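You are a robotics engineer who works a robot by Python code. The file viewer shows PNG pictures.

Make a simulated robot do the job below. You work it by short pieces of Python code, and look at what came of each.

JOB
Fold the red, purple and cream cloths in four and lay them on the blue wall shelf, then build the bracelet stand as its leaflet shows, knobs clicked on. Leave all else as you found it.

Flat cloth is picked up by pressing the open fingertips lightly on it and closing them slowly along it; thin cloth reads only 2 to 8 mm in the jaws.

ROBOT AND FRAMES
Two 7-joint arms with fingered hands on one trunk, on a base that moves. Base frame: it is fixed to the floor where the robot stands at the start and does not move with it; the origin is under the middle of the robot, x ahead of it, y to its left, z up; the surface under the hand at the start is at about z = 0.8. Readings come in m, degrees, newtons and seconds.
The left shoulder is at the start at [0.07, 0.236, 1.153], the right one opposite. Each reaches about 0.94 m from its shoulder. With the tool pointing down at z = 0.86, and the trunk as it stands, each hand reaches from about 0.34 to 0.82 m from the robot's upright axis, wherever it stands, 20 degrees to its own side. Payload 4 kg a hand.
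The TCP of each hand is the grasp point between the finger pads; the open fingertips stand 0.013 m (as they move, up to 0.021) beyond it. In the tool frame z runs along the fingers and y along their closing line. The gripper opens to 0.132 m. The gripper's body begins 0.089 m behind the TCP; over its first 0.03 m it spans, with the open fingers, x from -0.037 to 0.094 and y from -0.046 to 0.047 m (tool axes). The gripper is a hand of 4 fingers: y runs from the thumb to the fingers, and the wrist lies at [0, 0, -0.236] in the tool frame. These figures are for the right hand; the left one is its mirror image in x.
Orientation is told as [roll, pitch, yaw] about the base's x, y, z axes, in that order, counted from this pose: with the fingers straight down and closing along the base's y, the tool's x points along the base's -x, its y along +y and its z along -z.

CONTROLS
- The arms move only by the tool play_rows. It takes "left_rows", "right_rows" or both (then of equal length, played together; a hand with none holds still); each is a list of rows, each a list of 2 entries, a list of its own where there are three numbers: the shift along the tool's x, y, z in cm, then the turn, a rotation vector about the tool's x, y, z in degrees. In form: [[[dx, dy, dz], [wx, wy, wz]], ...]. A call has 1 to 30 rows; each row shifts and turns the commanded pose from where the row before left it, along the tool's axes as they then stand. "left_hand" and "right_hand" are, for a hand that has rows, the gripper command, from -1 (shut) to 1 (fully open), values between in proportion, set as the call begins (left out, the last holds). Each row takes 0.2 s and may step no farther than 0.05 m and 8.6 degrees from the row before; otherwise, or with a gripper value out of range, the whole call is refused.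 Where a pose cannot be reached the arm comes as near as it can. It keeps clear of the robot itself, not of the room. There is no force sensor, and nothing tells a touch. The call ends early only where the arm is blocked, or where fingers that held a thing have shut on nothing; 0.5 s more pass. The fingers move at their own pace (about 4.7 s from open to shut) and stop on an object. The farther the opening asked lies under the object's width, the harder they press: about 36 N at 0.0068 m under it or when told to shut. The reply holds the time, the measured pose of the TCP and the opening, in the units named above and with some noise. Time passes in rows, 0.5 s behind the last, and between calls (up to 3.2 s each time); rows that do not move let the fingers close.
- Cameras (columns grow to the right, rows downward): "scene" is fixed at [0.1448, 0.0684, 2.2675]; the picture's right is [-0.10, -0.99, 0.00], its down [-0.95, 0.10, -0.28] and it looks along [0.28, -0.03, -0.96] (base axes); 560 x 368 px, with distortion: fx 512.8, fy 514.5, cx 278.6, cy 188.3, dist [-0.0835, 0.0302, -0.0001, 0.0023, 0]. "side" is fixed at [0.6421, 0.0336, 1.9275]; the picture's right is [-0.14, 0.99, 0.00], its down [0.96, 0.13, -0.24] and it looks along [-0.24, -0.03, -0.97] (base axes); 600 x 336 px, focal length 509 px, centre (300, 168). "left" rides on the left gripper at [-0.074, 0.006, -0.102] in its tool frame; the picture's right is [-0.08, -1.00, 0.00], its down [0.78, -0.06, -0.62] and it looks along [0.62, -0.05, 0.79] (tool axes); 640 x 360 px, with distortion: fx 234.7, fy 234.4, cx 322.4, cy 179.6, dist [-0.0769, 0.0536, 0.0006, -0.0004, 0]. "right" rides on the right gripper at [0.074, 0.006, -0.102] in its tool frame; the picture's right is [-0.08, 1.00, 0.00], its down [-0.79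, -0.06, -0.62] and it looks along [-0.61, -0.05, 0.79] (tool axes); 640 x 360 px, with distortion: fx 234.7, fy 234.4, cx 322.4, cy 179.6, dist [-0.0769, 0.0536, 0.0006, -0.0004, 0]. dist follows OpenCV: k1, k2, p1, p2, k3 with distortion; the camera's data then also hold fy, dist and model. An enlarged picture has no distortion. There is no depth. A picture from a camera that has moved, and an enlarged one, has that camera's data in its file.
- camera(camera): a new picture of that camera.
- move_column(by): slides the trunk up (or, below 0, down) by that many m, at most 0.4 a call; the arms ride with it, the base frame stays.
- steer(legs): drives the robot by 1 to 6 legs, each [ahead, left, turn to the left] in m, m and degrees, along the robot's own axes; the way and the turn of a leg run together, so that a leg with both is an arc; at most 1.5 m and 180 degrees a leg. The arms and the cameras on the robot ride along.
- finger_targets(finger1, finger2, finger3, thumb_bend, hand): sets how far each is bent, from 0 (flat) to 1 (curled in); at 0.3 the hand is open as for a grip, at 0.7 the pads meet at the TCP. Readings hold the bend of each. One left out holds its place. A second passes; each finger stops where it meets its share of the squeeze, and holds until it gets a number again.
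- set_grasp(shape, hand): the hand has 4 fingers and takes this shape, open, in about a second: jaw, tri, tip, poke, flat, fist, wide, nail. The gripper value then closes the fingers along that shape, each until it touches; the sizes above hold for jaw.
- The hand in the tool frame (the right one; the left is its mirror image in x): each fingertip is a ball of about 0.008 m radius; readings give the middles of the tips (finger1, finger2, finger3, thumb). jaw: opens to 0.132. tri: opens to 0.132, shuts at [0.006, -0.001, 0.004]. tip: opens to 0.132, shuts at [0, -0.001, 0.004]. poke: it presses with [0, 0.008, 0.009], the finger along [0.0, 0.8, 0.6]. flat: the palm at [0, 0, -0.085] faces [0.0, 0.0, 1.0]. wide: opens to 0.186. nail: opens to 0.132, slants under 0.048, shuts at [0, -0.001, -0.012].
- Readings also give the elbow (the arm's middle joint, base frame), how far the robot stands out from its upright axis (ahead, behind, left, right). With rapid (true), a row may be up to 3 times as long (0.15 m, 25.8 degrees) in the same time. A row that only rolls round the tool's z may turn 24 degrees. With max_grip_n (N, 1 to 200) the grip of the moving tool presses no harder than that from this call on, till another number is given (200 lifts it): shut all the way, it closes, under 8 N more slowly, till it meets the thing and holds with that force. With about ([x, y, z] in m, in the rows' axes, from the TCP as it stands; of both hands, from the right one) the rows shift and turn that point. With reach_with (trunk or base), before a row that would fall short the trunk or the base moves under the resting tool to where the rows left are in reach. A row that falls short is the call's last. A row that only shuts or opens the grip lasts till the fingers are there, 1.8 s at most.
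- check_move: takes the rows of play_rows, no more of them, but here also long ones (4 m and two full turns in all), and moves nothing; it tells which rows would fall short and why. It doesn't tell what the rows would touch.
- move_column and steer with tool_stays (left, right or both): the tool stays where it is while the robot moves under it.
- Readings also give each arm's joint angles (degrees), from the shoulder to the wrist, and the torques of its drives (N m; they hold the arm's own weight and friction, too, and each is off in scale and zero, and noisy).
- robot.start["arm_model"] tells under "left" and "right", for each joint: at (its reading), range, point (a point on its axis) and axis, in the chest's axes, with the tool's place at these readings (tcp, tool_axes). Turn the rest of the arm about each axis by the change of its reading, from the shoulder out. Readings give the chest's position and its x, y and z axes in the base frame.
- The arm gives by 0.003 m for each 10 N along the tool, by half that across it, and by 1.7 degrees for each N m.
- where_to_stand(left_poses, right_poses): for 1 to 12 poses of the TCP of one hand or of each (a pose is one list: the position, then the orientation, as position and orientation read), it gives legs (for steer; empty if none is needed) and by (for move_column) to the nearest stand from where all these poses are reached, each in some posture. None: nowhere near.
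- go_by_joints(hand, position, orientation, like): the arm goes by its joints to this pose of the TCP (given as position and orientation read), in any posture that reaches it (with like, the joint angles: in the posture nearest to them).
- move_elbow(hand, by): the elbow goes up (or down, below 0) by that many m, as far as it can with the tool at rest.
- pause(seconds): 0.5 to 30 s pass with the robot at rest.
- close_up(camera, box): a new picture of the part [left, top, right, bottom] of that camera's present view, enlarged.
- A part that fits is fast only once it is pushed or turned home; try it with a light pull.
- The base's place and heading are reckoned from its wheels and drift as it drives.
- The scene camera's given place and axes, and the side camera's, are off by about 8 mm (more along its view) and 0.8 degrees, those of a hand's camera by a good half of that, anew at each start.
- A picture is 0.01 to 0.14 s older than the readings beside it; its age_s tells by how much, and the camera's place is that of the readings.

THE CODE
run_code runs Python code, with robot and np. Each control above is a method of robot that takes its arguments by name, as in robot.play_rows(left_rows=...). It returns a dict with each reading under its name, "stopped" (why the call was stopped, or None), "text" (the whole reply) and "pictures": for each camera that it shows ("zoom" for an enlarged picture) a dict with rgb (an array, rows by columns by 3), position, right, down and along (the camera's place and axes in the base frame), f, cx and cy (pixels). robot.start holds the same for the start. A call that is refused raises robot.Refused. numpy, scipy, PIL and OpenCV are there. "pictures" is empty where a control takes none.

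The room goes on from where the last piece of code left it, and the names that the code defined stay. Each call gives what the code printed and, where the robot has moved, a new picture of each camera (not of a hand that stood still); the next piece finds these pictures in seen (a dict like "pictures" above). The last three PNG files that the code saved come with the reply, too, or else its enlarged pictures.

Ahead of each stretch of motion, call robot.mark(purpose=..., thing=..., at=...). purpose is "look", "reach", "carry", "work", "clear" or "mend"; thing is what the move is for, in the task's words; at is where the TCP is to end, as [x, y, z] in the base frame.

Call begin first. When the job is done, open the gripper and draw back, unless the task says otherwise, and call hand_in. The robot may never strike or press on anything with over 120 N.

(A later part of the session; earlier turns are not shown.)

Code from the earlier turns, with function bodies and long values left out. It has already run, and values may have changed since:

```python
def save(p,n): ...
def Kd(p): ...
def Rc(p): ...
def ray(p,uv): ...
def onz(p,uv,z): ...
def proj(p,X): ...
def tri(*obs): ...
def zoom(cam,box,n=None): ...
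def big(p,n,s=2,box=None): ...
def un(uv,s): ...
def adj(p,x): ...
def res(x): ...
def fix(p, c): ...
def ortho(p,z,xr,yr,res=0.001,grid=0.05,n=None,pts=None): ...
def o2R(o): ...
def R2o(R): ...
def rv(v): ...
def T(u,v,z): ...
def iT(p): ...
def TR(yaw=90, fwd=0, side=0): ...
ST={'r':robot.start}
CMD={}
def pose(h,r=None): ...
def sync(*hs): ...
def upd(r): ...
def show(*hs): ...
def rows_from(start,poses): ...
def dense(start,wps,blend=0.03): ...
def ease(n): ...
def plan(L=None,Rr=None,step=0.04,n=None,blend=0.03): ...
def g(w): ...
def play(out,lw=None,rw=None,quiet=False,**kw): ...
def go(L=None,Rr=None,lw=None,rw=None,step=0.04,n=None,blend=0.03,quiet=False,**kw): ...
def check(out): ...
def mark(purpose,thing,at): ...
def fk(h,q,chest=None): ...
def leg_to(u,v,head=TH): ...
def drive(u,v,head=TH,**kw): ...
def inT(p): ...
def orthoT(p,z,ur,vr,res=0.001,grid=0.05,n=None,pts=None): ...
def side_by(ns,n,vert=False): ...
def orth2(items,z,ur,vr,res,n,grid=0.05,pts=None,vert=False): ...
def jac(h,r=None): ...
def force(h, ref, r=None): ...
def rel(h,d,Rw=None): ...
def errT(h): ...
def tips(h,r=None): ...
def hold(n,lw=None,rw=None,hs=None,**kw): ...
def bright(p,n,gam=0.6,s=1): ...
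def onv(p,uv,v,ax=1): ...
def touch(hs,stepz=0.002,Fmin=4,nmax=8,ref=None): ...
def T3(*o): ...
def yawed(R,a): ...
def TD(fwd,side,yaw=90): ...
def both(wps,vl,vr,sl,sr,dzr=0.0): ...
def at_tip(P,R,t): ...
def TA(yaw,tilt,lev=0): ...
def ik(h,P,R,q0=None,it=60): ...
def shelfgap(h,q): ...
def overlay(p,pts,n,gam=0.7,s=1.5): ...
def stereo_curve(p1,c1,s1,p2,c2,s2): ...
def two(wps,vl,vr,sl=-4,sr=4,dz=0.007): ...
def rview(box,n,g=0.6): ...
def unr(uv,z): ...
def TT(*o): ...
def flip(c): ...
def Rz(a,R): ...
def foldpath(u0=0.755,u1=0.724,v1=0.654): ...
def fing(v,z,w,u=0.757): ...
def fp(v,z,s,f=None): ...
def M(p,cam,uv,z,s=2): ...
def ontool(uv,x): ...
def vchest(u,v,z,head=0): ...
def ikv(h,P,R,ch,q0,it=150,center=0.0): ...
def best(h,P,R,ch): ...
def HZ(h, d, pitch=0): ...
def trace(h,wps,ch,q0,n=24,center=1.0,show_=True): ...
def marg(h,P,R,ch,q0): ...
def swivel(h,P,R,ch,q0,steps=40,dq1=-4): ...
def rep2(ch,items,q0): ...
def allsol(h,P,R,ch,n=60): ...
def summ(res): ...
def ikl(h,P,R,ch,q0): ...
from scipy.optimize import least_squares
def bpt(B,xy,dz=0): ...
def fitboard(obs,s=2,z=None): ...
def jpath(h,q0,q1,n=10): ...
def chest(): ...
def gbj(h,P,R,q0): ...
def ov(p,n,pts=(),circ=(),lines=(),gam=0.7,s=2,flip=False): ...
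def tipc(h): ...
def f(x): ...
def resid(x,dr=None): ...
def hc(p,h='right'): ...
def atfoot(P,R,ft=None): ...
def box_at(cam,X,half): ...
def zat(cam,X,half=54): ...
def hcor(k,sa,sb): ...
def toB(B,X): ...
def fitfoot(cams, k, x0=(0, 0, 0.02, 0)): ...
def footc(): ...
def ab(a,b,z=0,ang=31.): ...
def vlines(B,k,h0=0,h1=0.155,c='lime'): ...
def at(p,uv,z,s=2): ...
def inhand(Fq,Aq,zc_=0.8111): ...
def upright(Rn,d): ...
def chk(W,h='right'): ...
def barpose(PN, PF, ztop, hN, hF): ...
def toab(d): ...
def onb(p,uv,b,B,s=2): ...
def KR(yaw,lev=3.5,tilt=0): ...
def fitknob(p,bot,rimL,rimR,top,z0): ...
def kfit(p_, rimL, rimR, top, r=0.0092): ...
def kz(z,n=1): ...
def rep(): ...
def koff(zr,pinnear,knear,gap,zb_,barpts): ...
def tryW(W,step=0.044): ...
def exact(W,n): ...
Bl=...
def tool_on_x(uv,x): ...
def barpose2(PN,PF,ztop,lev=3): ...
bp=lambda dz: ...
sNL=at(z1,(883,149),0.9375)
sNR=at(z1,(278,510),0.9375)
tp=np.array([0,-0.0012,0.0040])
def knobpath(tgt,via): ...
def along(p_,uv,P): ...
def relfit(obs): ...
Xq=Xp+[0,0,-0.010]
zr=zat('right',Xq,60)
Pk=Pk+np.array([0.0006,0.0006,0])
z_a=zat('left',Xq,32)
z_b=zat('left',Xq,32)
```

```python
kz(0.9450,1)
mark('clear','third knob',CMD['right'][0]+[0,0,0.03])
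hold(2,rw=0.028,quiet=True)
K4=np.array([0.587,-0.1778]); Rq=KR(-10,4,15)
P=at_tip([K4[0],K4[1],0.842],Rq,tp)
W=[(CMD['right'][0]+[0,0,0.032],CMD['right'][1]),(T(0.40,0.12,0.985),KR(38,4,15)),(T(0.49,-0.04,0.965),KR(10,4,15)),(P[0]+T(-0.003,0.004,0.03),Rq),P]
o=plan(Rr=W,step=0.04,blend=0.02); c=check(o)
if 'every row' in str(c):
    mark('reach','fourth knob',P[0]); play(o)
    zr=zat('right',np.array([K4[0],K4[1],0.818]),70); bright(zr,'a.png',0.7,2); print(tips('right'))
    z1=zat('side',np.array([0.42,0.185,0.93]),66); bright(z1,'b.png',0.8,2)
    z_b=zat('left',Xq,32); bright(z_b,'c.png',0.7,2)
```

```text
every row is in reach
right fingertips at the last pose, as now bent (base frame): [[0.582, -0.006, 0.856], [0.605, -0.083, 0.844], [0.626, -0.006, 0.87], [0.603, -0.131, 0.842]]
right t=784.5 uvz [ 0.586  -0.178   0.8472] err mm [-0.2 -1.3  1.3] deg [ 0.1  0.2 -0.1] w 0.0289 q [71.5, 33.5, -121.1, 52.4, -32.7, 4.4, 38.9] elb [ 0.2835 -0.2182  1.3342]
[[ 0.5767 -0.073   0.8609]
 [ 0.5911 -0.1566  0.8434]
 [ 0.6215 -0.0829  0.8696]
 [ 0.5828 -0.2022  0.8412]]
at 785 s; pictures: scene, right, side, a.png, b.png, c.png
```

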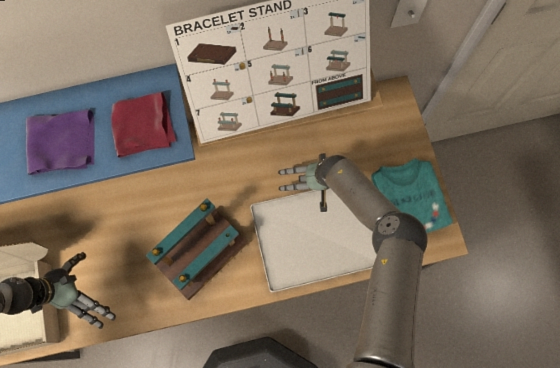

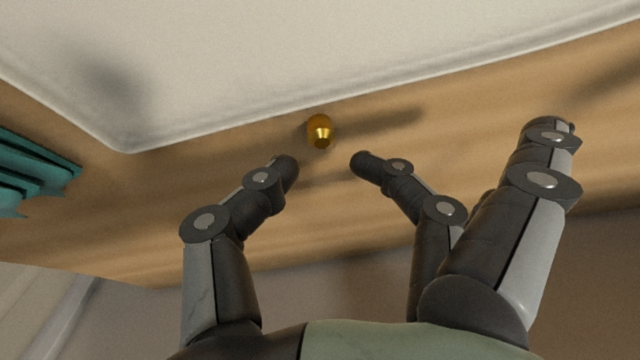

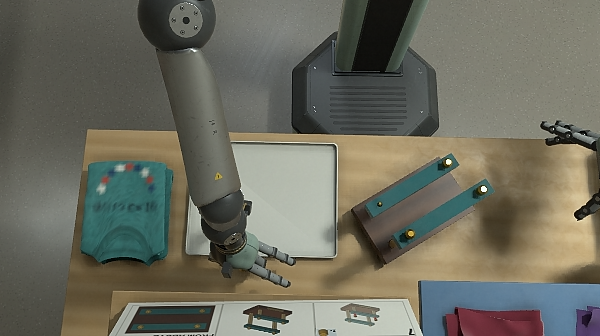

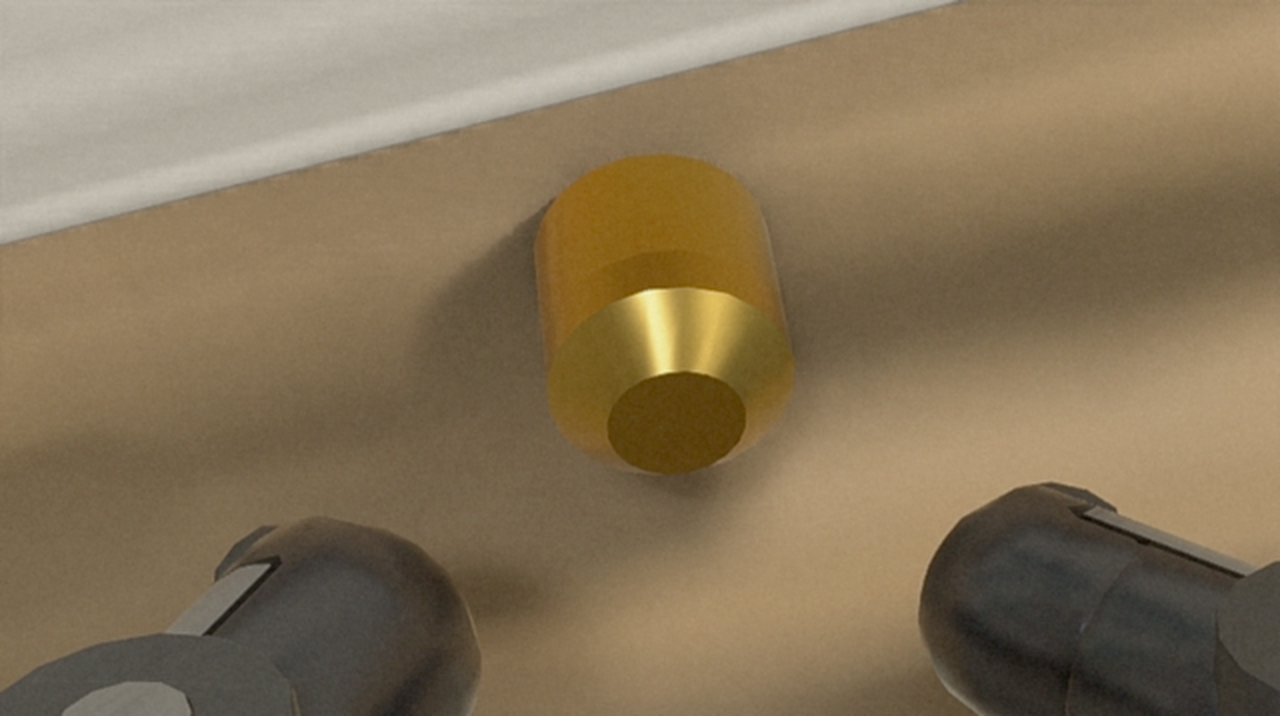

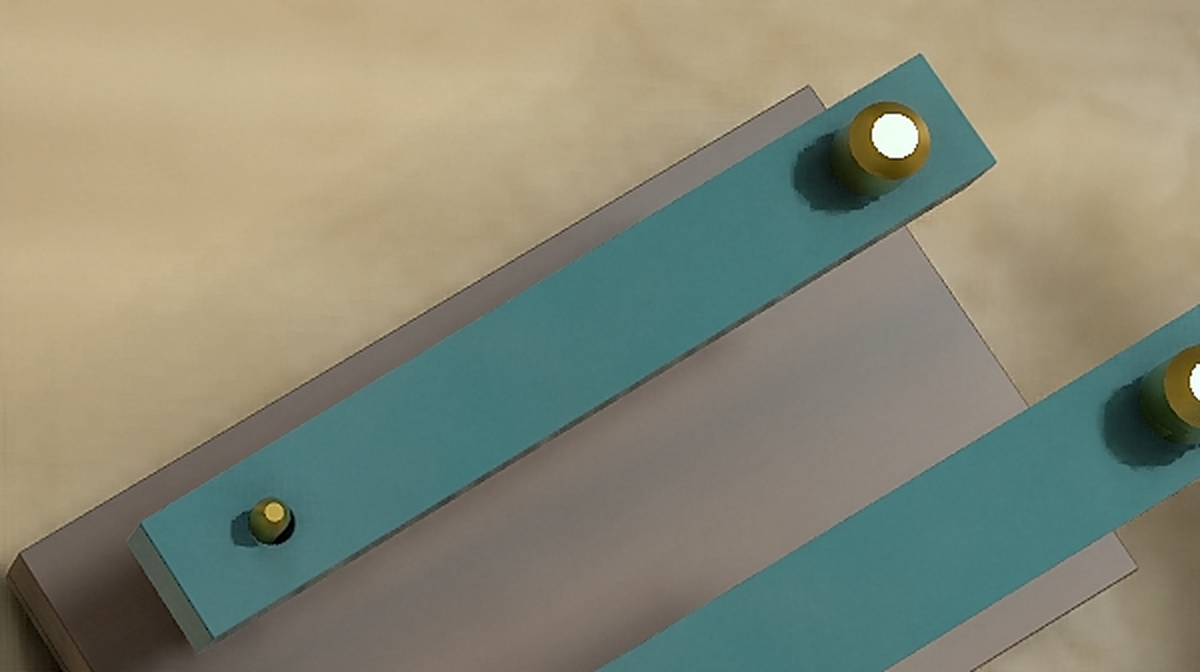

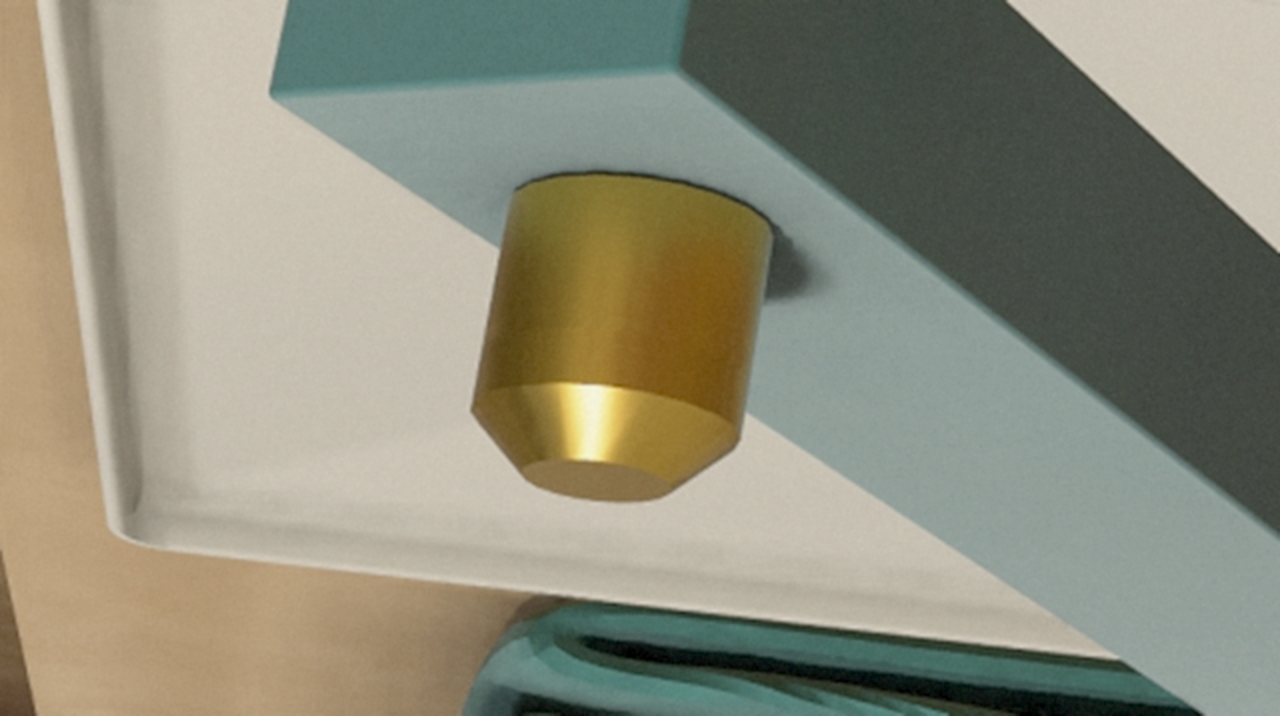

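```python
for z0 in(0.801,0.8065,0.804): x=fitknob(zr,(656,154),(547,388),(795,374),(677,422),z0)
sNR2=at(z1,(274,512),0.9375); print(sNR2,sNR,sNL)
```

```text
0.801 [ 0.5891 -0.1785  0.0093  0.0149  0.0193] [-0.   0.1  0.1 -0.  -0.3  0. ]
0.8065 [ 0.5847 -0.1779  0.0089  0.0143  0.0185] [ 0.   0.1  0.1 -0.  -0.3  0. ]
0.804 [ 0.5867 -0.1781  0.0091  0.0146  0.0189] [-0.   0.1  0.1 -0.  -0.3  0. ]
[0.4631 0.1128 0.9375] [0.4626 0.1136 0.9375] [0.3783 0.25   0.9375]
at 785 s; pictures: none, as the robot has not moved
```

```python
P=at_tip([0.5856,-0.1770,0.8178],Rq,tp)
mark('reach','fourth knob',P[0]); ref=ST['r']
go(Rr=[(P[0]+[0,0,0.013],Rq),P],n=3,blend=0.003); print(force('right',ref).round(1))
hold(2,rw=0,max_grip_n=15); print(force('right',ref).round(1))
zr=zat('right',np.array([0.5855,-0.178,0.818]),70); bright(zr,'a.png',0.7,2); print(tips('right'))
```

```text
right t=785.7 uvz [ 0.584  -0.1775  0.8226] err mm [-0.7 -1.6  0.9] deg [ 0.   0.1 -0.1] w 0.0289 q [67.9, 30.7, -120.8, 46.7, -30.7, 5.8, 38.1] elb [ 0.2833 -0.2041  1.313 ]
[ 0.1  0.2 -0.1]
right t=787.6 uvz [ 0.5844 -0.1771  0.8225] err mm [-0.4 -1.2  0.8] deg [ 0.1  0.1 -0.1] w 0.0154 q [67.9, 30.7, -120.8, 46.7, -30.7, 5.8, 38.1] elb [ 0.2833 -0.203   1.313 ]
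[ 0.2  0.2 -0.5]
[[ 0.5754 -0.0867  0.8239]
 [ 0.5871 -0.1627  0.8197]
 [ 0.6198 -0.0966  0.8344]
 [ 0.5828 -0.1916  0.8188]]
at 788 s; pictures: scene, right, side, a.png
```

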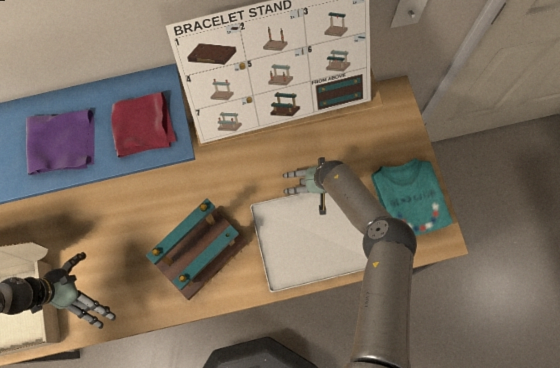

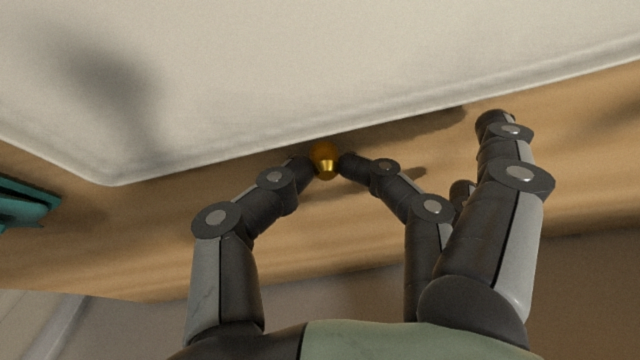

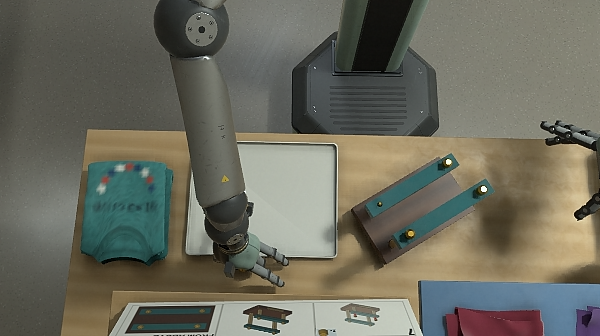

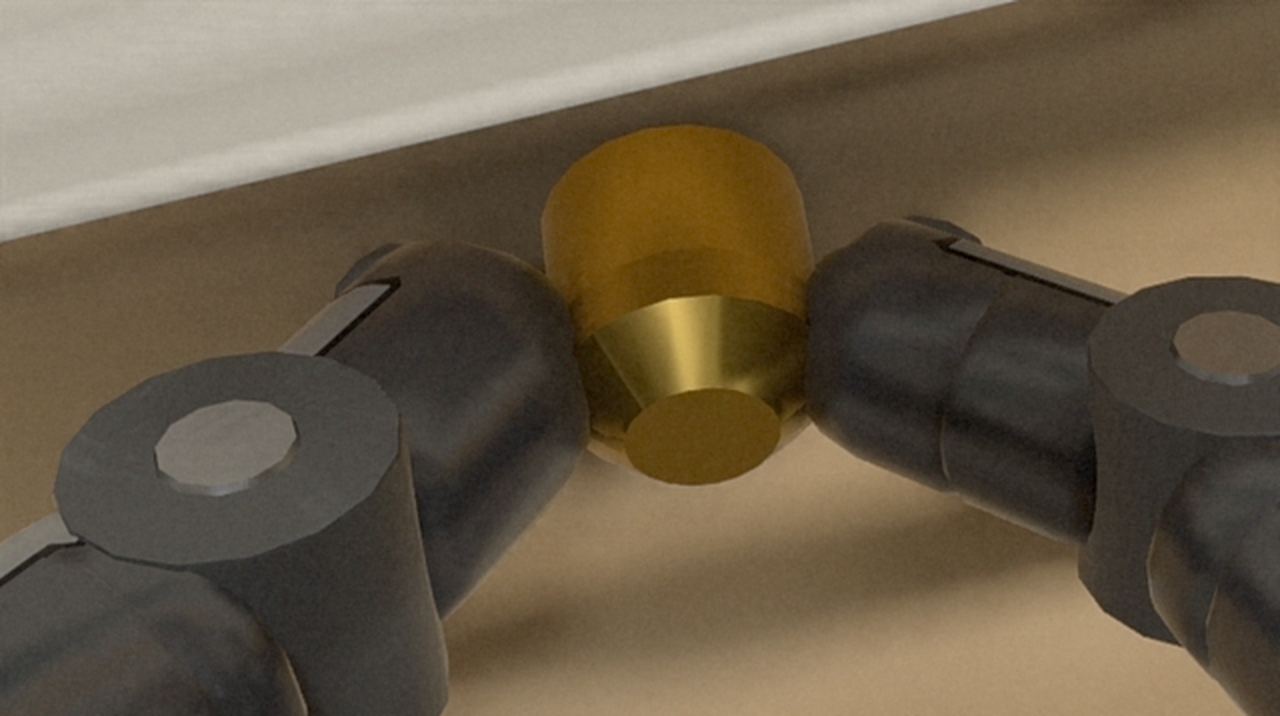

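```python
p,R=pose('right'); kb=R.T@(T(0.5852,-0.1772,0.8052)-p); print(kb)
PN=np.array([0.4703,0.1053]); Rp=KR(45,4,15)
tgt=at_tip([PN[0],PN[1],0.9410+0.007],Rp,kb); print(iT(tgt[0]))
o,c=knobpath(tgt,[(T(0.50,-0.03,0.97),KR(28,4,15))])
if 'every row' in str(c):
    mark('carry','fourth knob',tgt[0]); play(o)
    Xp=np.array([PN[0],PN[1],0.945])
    zr=zat('right',Xp,60); bright(zr,'a.png',0.7,2)
    zl=zat('left',Xp,30); bright(zl,'b.png',0.7,2)
    zs=zat('side',Xp+[-0.005,0.01,0.015],24); bright(zs,'c.png',0.8,2)
```

```text
[ 0.0036 -0.0011  0.0169]
[0.4697 0.1047 0.9653]
every row is in reach
right fingertips at the last pose, as now bent (base frame): [[0.37, 0.195, 0.966], [0.442, 0.17, 0.963], [0.398, 0.23, 0.977], [0.465, 0.152, 0.962]]
knob [-0.083 -0.381 -0.019] sp3 [-0.001 -0.328  0.023] sp1 low [-0.043 -0.302 -0.014]
knob [-0.085 -0.378  0.008] sp3 [-0.002 -0.326  0.051] sp1 low [-0.044 -0.3    0.013]
knob [-0.084 -0.355  0.032] sp3 [-0.007 -0.296  0.074] sp1 low [-0.051 -0.274  0.036]
knob [-0.083 -0.328  0.048] sp3 [-0.013 -0.26   0.09 ] sp1 low [-0.059 -0.243  0.053]
knob [-0.082 -0.301  0.064] sp3 [-0.02  -0.226  0.106] sp1 low [-0.068 -0.214  0.069]
knob [-0.081 -0.274  0.08 ] sp3 [-0.027 -0.192  0.123] sp1 low [-0.076 -0.186  0.085]
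knob [-0.081 -0.247  0.097] sp3 [-0.035 -0.16   0.139] sp1 low [-0.085 -0.158  0.101]
knob [-0.079 -0.219  0.113] sp3 [-0.044 -0.128  0.155] sp1 low [-0.094 -0.132  0.117]
knob [-0.071 -0.185  0.119] sp3 [-0.044 -0.09   0.161] sp1 low [-0.093 -0.1    0.123]
knob [-0.06  -0.15   0.122] sp3 [-0.041 -0.054  0.164] sp1 low [-0.089 -0.067  0.126]
knob [-0.049 -0.115  0.124] sp3 [-0.039 -0.018  0.166] sp1 low [-0.085 -0.035  0.129]
knob [-0.04 -0.09  0.12] sp3 [-0.035  0.008  0.163] sp1 low [-0.081 -0.012  0.125]
knob [-0.036 -0.082  0.112] sp3 [-0.031  0.016  0.154] sp1 low [-0.077 -0.003  0.117]
right t=790.7 uvz [0.4694 0.1042 0.9658] err mm [-0.3 -0.5  0.5] deg [-0.1 -0.2 -0.3] w 0.0154 q [87.3, 27.8, -119.8, 95.3, -43.6, -7.1, 19.7] elb [ 0.3186 -0.1872  1.416 ]
at 791 s; pictures: scene, right, side, a.png, b.png, c.png
```

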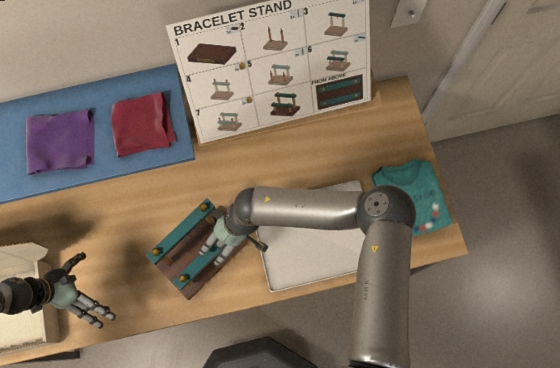

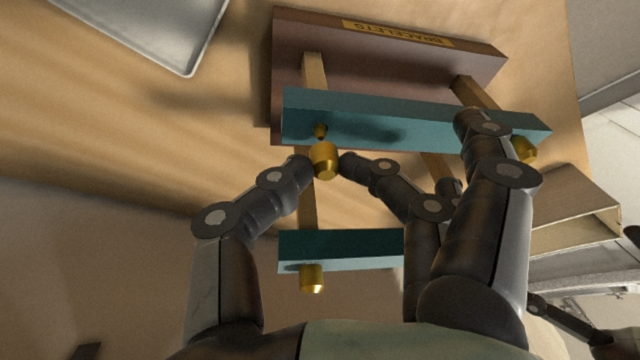

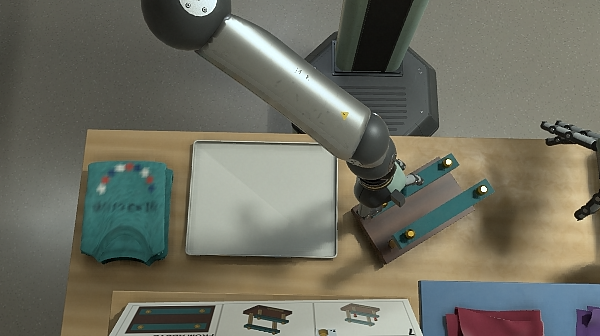

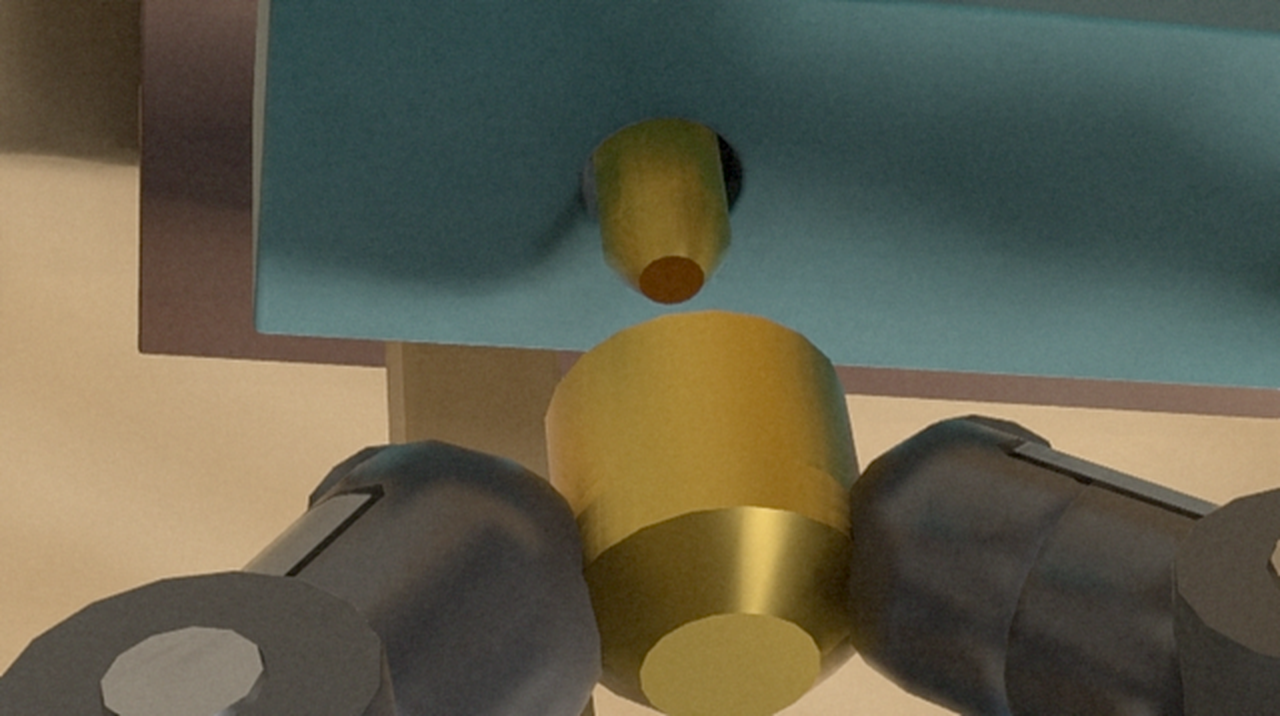

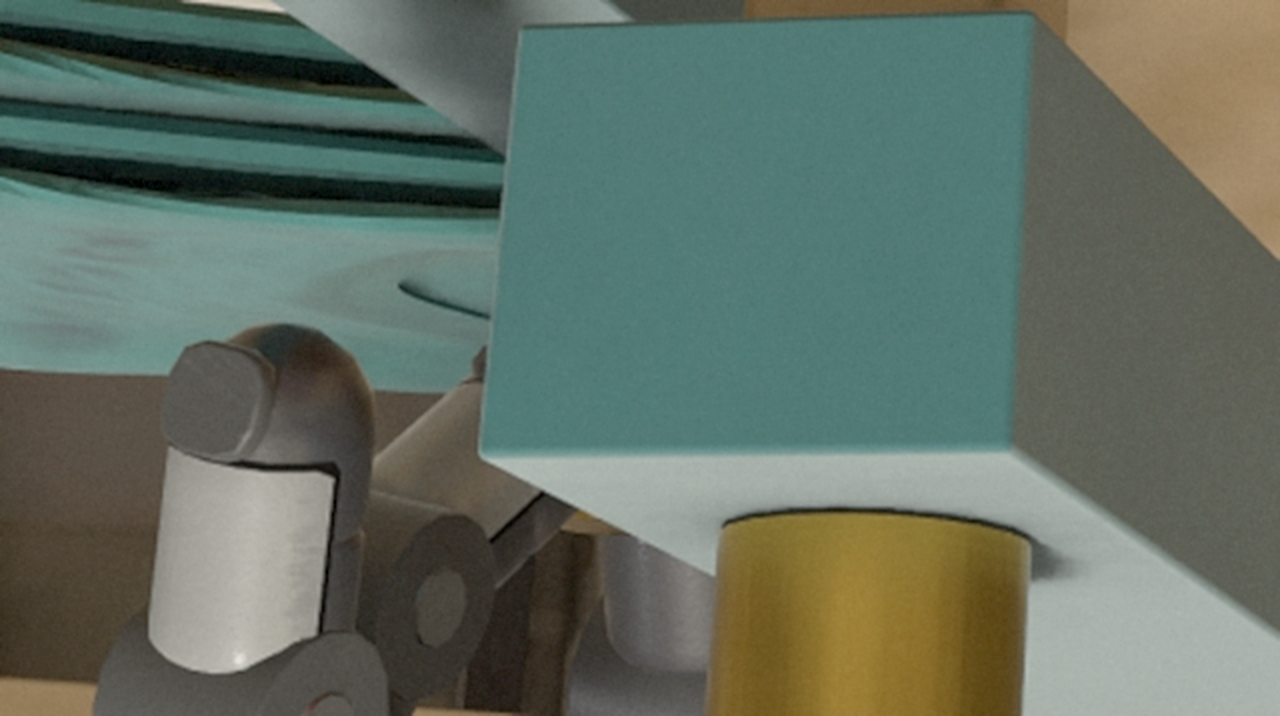

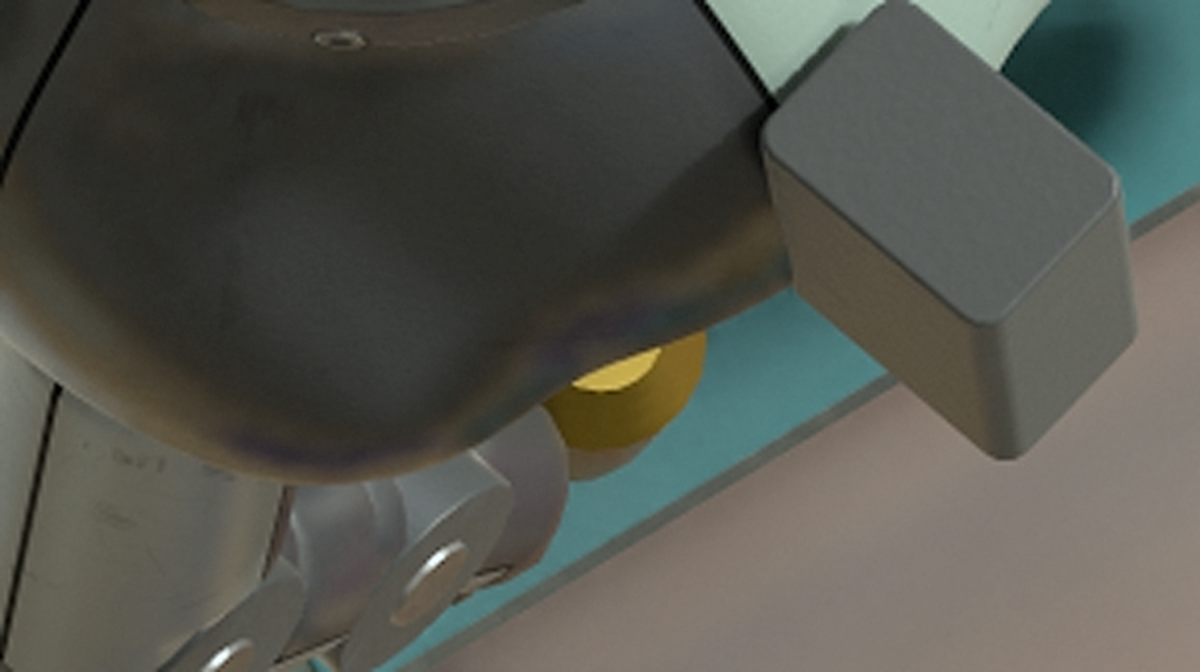

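```python
def circ(P,r=None):
    P=np.array(P,float); f=lambda x:np.linalg.norm(P-x[:2],axis=1)-(x[2] if r is None else r)
    return least_squares(f,[P[:,0].mean(),P[:,1].mean()-80,100]).x
zz=0.9375+0.008+0.015; rpx=0.0091/np.linalg.norm(at(zs,(600,330),zz)-at(zs,(601,330),zz)); print(rpx)
c_r=circ([(707,335),(690,398),(650,435),(595,450),(565,446)],rpx); print(c_r)
for gap in(0.006,0.008,0.010):
    s_=at(zs,c_r[:2],0.9375+gap+0.015)-sNR2
    pin=at(zr,(671,279),0.9410); k=at(zr,(698,412),0.9410+gap)
    print(gap,'side',(s_*1000).round(1)[:2],'hand',((k-pin)*1000).round(1)[:2],pin.round(4),k.round(4))
print('model knob',iT(pose('right')[0]+pose('right')[1]@kb))
for z in(0.927,0.929,0.931):
    A,B,C=at(zr,(256,333),z),at(zr,(1279,387),z),at(zr,(1279,37),z); e=(B-A)/np.linalg.norm(B-A); print(z,'bar w',np.linalg.norm(np.cross(C-A,e)).round(4))
```

```text
116.82100035283365
[591.5353 333.2562 100.    ]
0.006 side [1.8 3.6] hand [3.3 4.4] [0.4674 0.1023 0.941 ] [0.4707 0.1067 0.947 ]
0.008 side [2.2 3.3] hand [1.8 2.9] [0.4674 0.1023 0.941 ] [0.4693 0.1052 0.949 ]
0.01 side [2.5 2.9] hand [0.4 1.4] [0.4674 0.1023 0.941 ] [0.4679 0.1037 0.951 ]
model knob [0.47   0.1048 0.9485]
0.927 bar w 0.0302
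0.929 bar w 0.0298
0.931 bar w 0.0293
at 791 s; pictures: none, as the robot has not moved
```

```python
Pk=iT(CMD['right'][0])+np.array([-0.0022,-0.0031,0]); Xq=Xp+[-0.002,-0.003,-0.010]
mark('work','fourth knob',T(Pk[0],Pk[1],0.947)); ref=ST['r']
go(Rr=[(T(Pk[0],Pk[1],0.9620),CMD['right'][1]),(T(Pk[0],Pk[1],0.9500),CMD['right'][1])],n=4,quiet=True,blend=0.001); rep()
z_a=zat('right',Xq,60); bright(z_a,'a.png',0.7,2)
if force('right',ref)[2]<5:
    go(Rr=[(T(Pk[0],Pk[1],0.9315),CMD['right'][1])],n=3,quiet=True,rw=0,max_grip_n=40); rep()
    z_b=zat('right',Xq,60); bright(z_b,'b.png',0.7,2)
```

```text
cmd 0.9500 meas [0.467  0.1013 0.9502] F [ 0.5 -0.2 -1.1] w 0.0154
cmd 0.9315 meas [0.4683 0.1025 0.9447] F [-0.4 -1.8 25.5] w 0.017
at 793 s; pictures: scene, right, side, a.png, b.png
```

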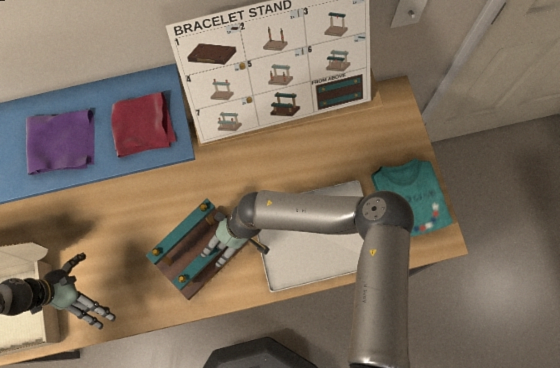

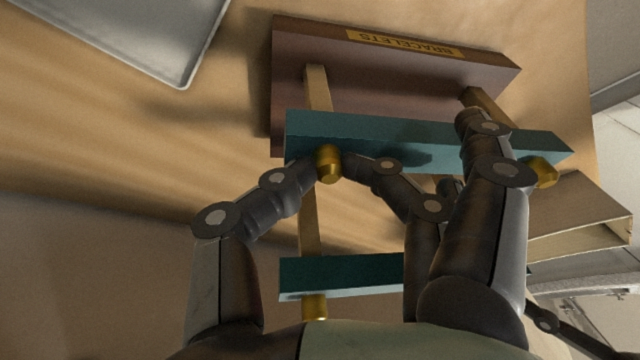

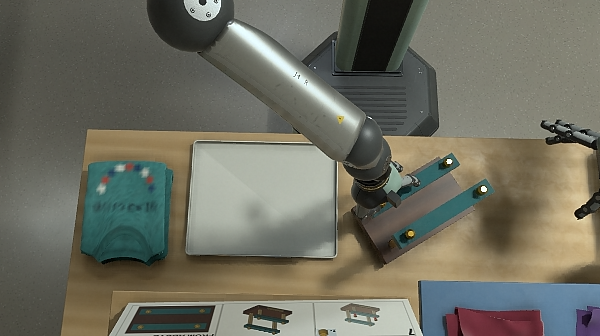

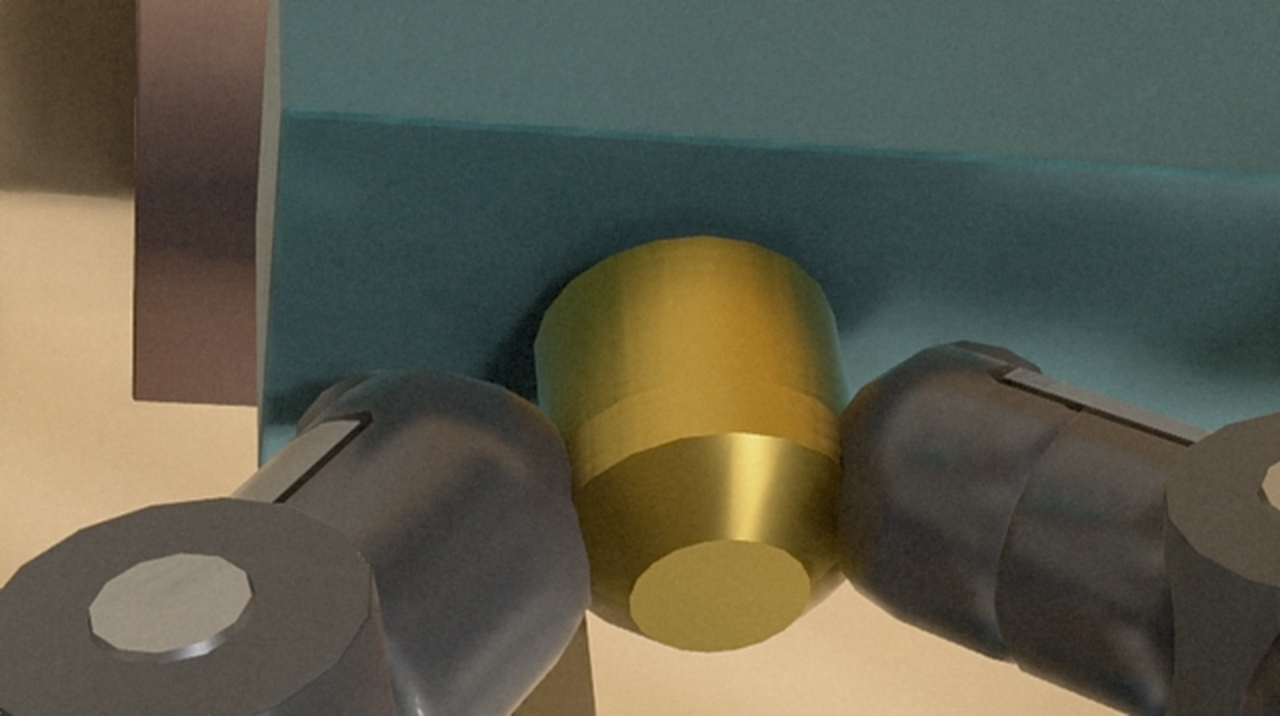

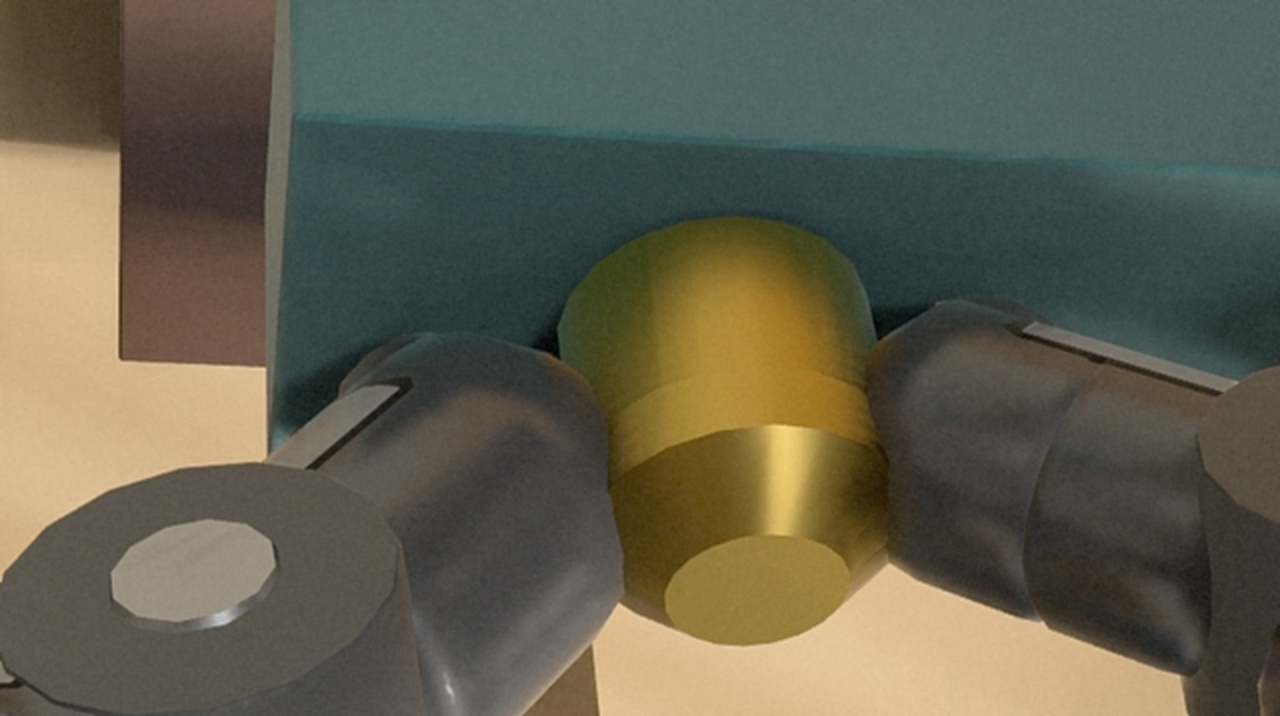

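```python
zl0=zat('left',np.array([0.44,0.15,0.915]),50); bright(zl0,'a.png',0.7,2)
kz(0.9520,2); rep()
z_b=zat('right',Xq,60); bright(z_b,'b.png',0.7,2)
zl1=zat('left',np.array([0.44,0.15,0.915]),50); bright(zl1,'c.png',0.7,2)
```

```text
cmd 0.9520 meas [0.4669 0.1014 0.9525] F [ 0.4  0.  -1.1] w 0.0162
at 794 s; pictures: scene, right, side, a.png, b.png, c.png
```

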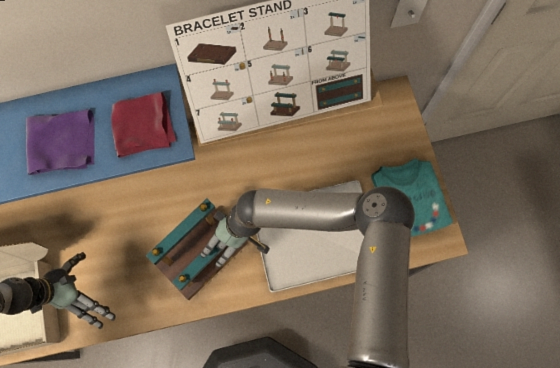

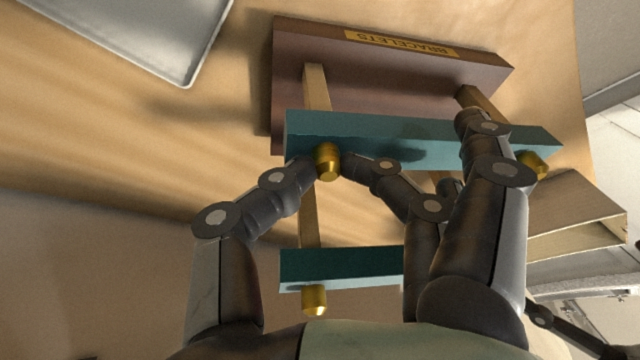

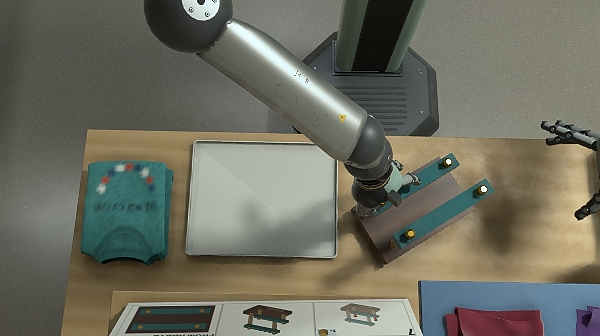

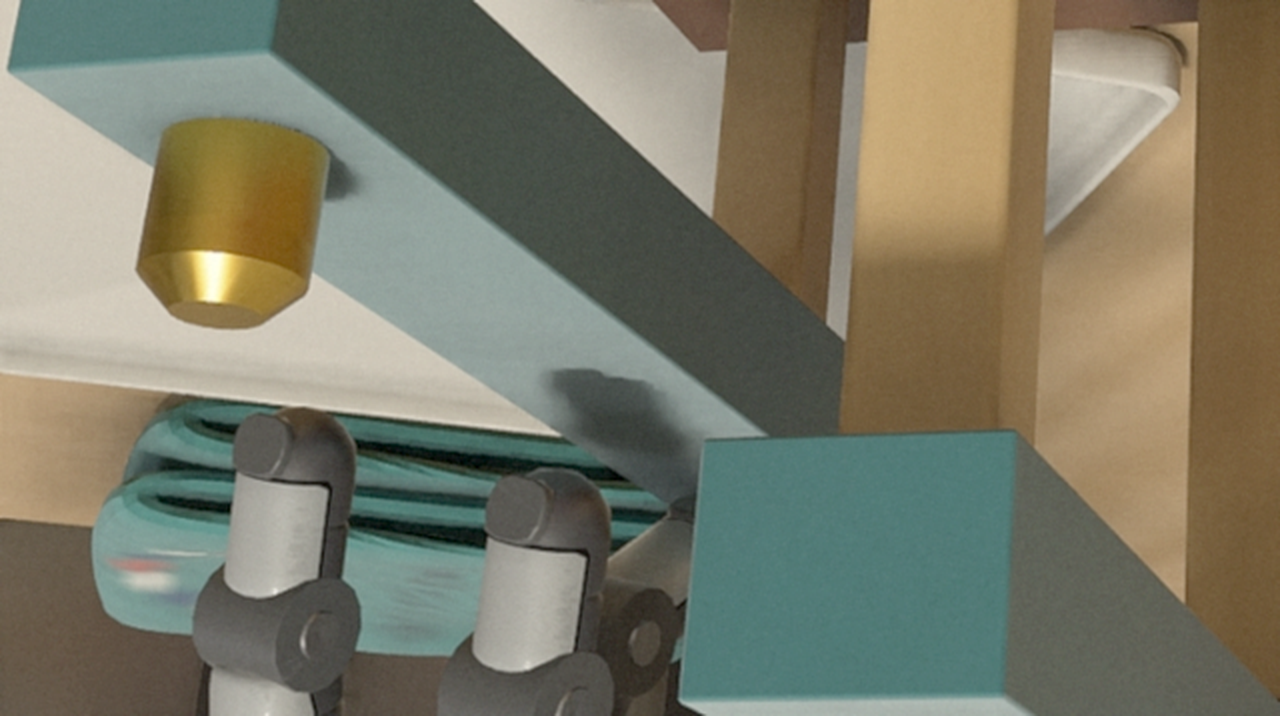

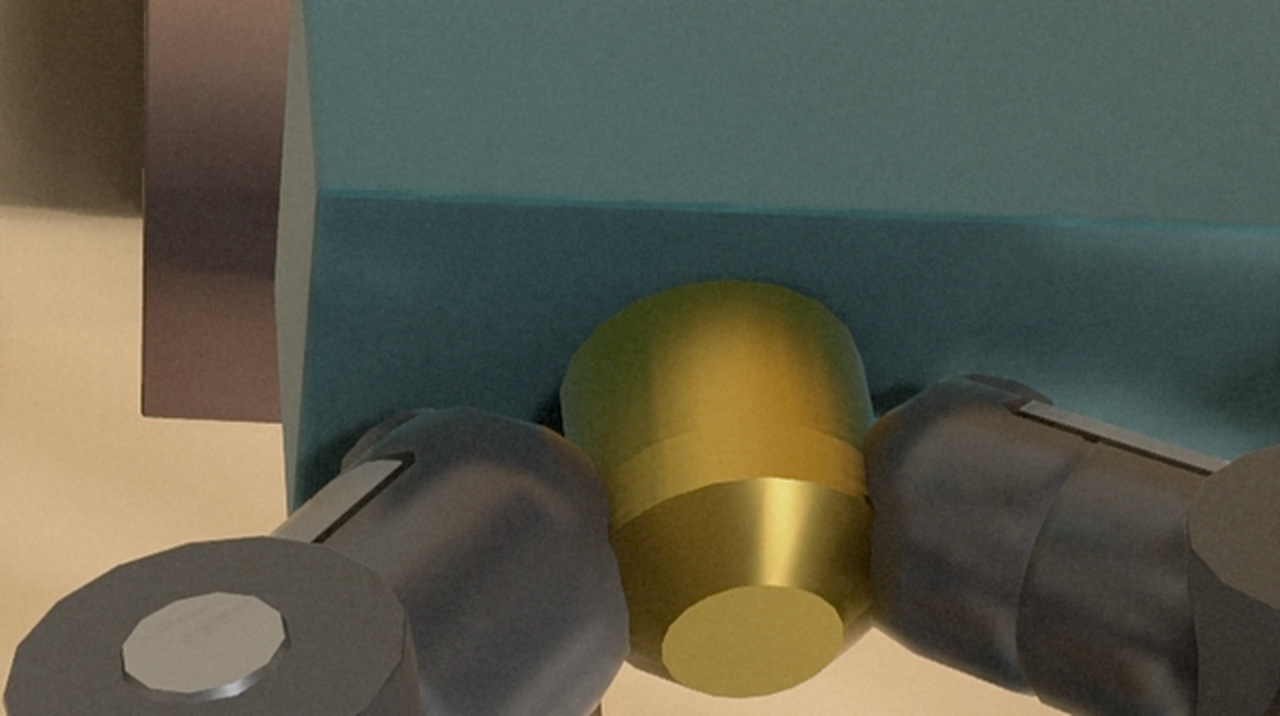

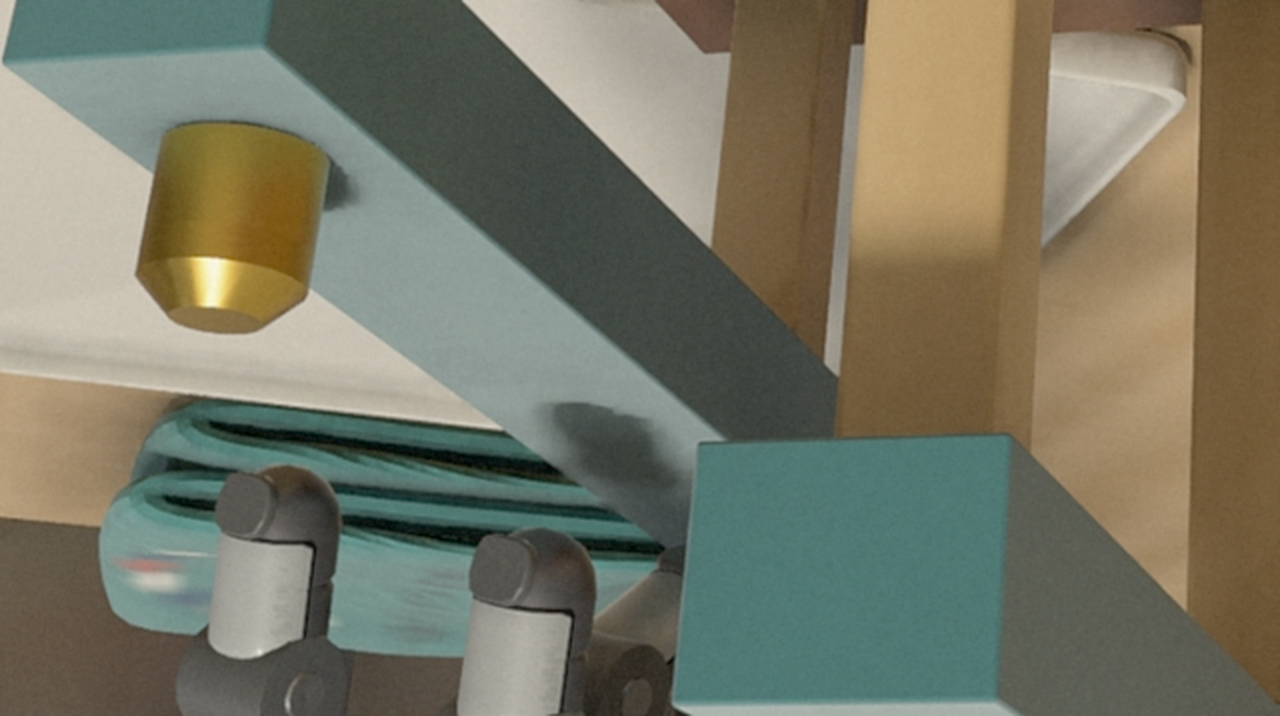

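```python
kz(0.9445,2); rep()
Pend=T(0.40,-0.08,1.03)
mark('clear','fourth knob',Pend)
kz(0.9462,1) if force('right',ref)[2]>6 else None
hold(2,rw=0.028,quiet=True)
W=[(CMD['right'][0]+T(-0.002,-0.002,0.035),CMD['right'][1]),(Pend,KR(20,2,10))]
o=plan(Rr=W,step=0.035,blend=0.02); c=check(o)
if 'every row' in str(c): play(o,rw=0.08)
z3=zat('left',np.array([0.45,0.19,0.915]),135)
ov(z3,'a.png',lines=vlines(Bl,'FL',0,0.134)+vlines(Bl,'FR',0,0.134)+vlines(Bl,'NL',0,0.0695)+vlines(Bl,'NR',0,0.0695),s=2)
z1=zat('side',np.array([0.455,0.2,0.92]),90); bright(z1,'b.png',0.8,2)
z2=zat('scene',np.array([0.455,0.2,0.92]),75); bright(z2,'c.png',0.8,2)
```

```text
cmd 0.9445 meas [0.4675 0.101  0.9462] F [0.9 0.6 1.5] w 0.0162
every row is in reach
right fingertips at the last pose, as now bent (base frame): [[0.35, 0.03, 1.027], [0.397, -0.012, 1.028], [0.39, 0.05, 1.036], [0.415, -0.049, 1.028]]
right t=798.1 uvz [ 0.3993 -0.0814  1.031 ] err mm [-0.7 -1.4  1. ] deg [-0.1 -0.   0.1] w 0.0794 q [99.4, 56.8, -123.1, 117.9, -55.8, -11.6, 36.3] elb [ 0.2119 -0.3253  1.4631]
at 798 s; pictures: scene, right, side, a.png, b.png, c.png
```

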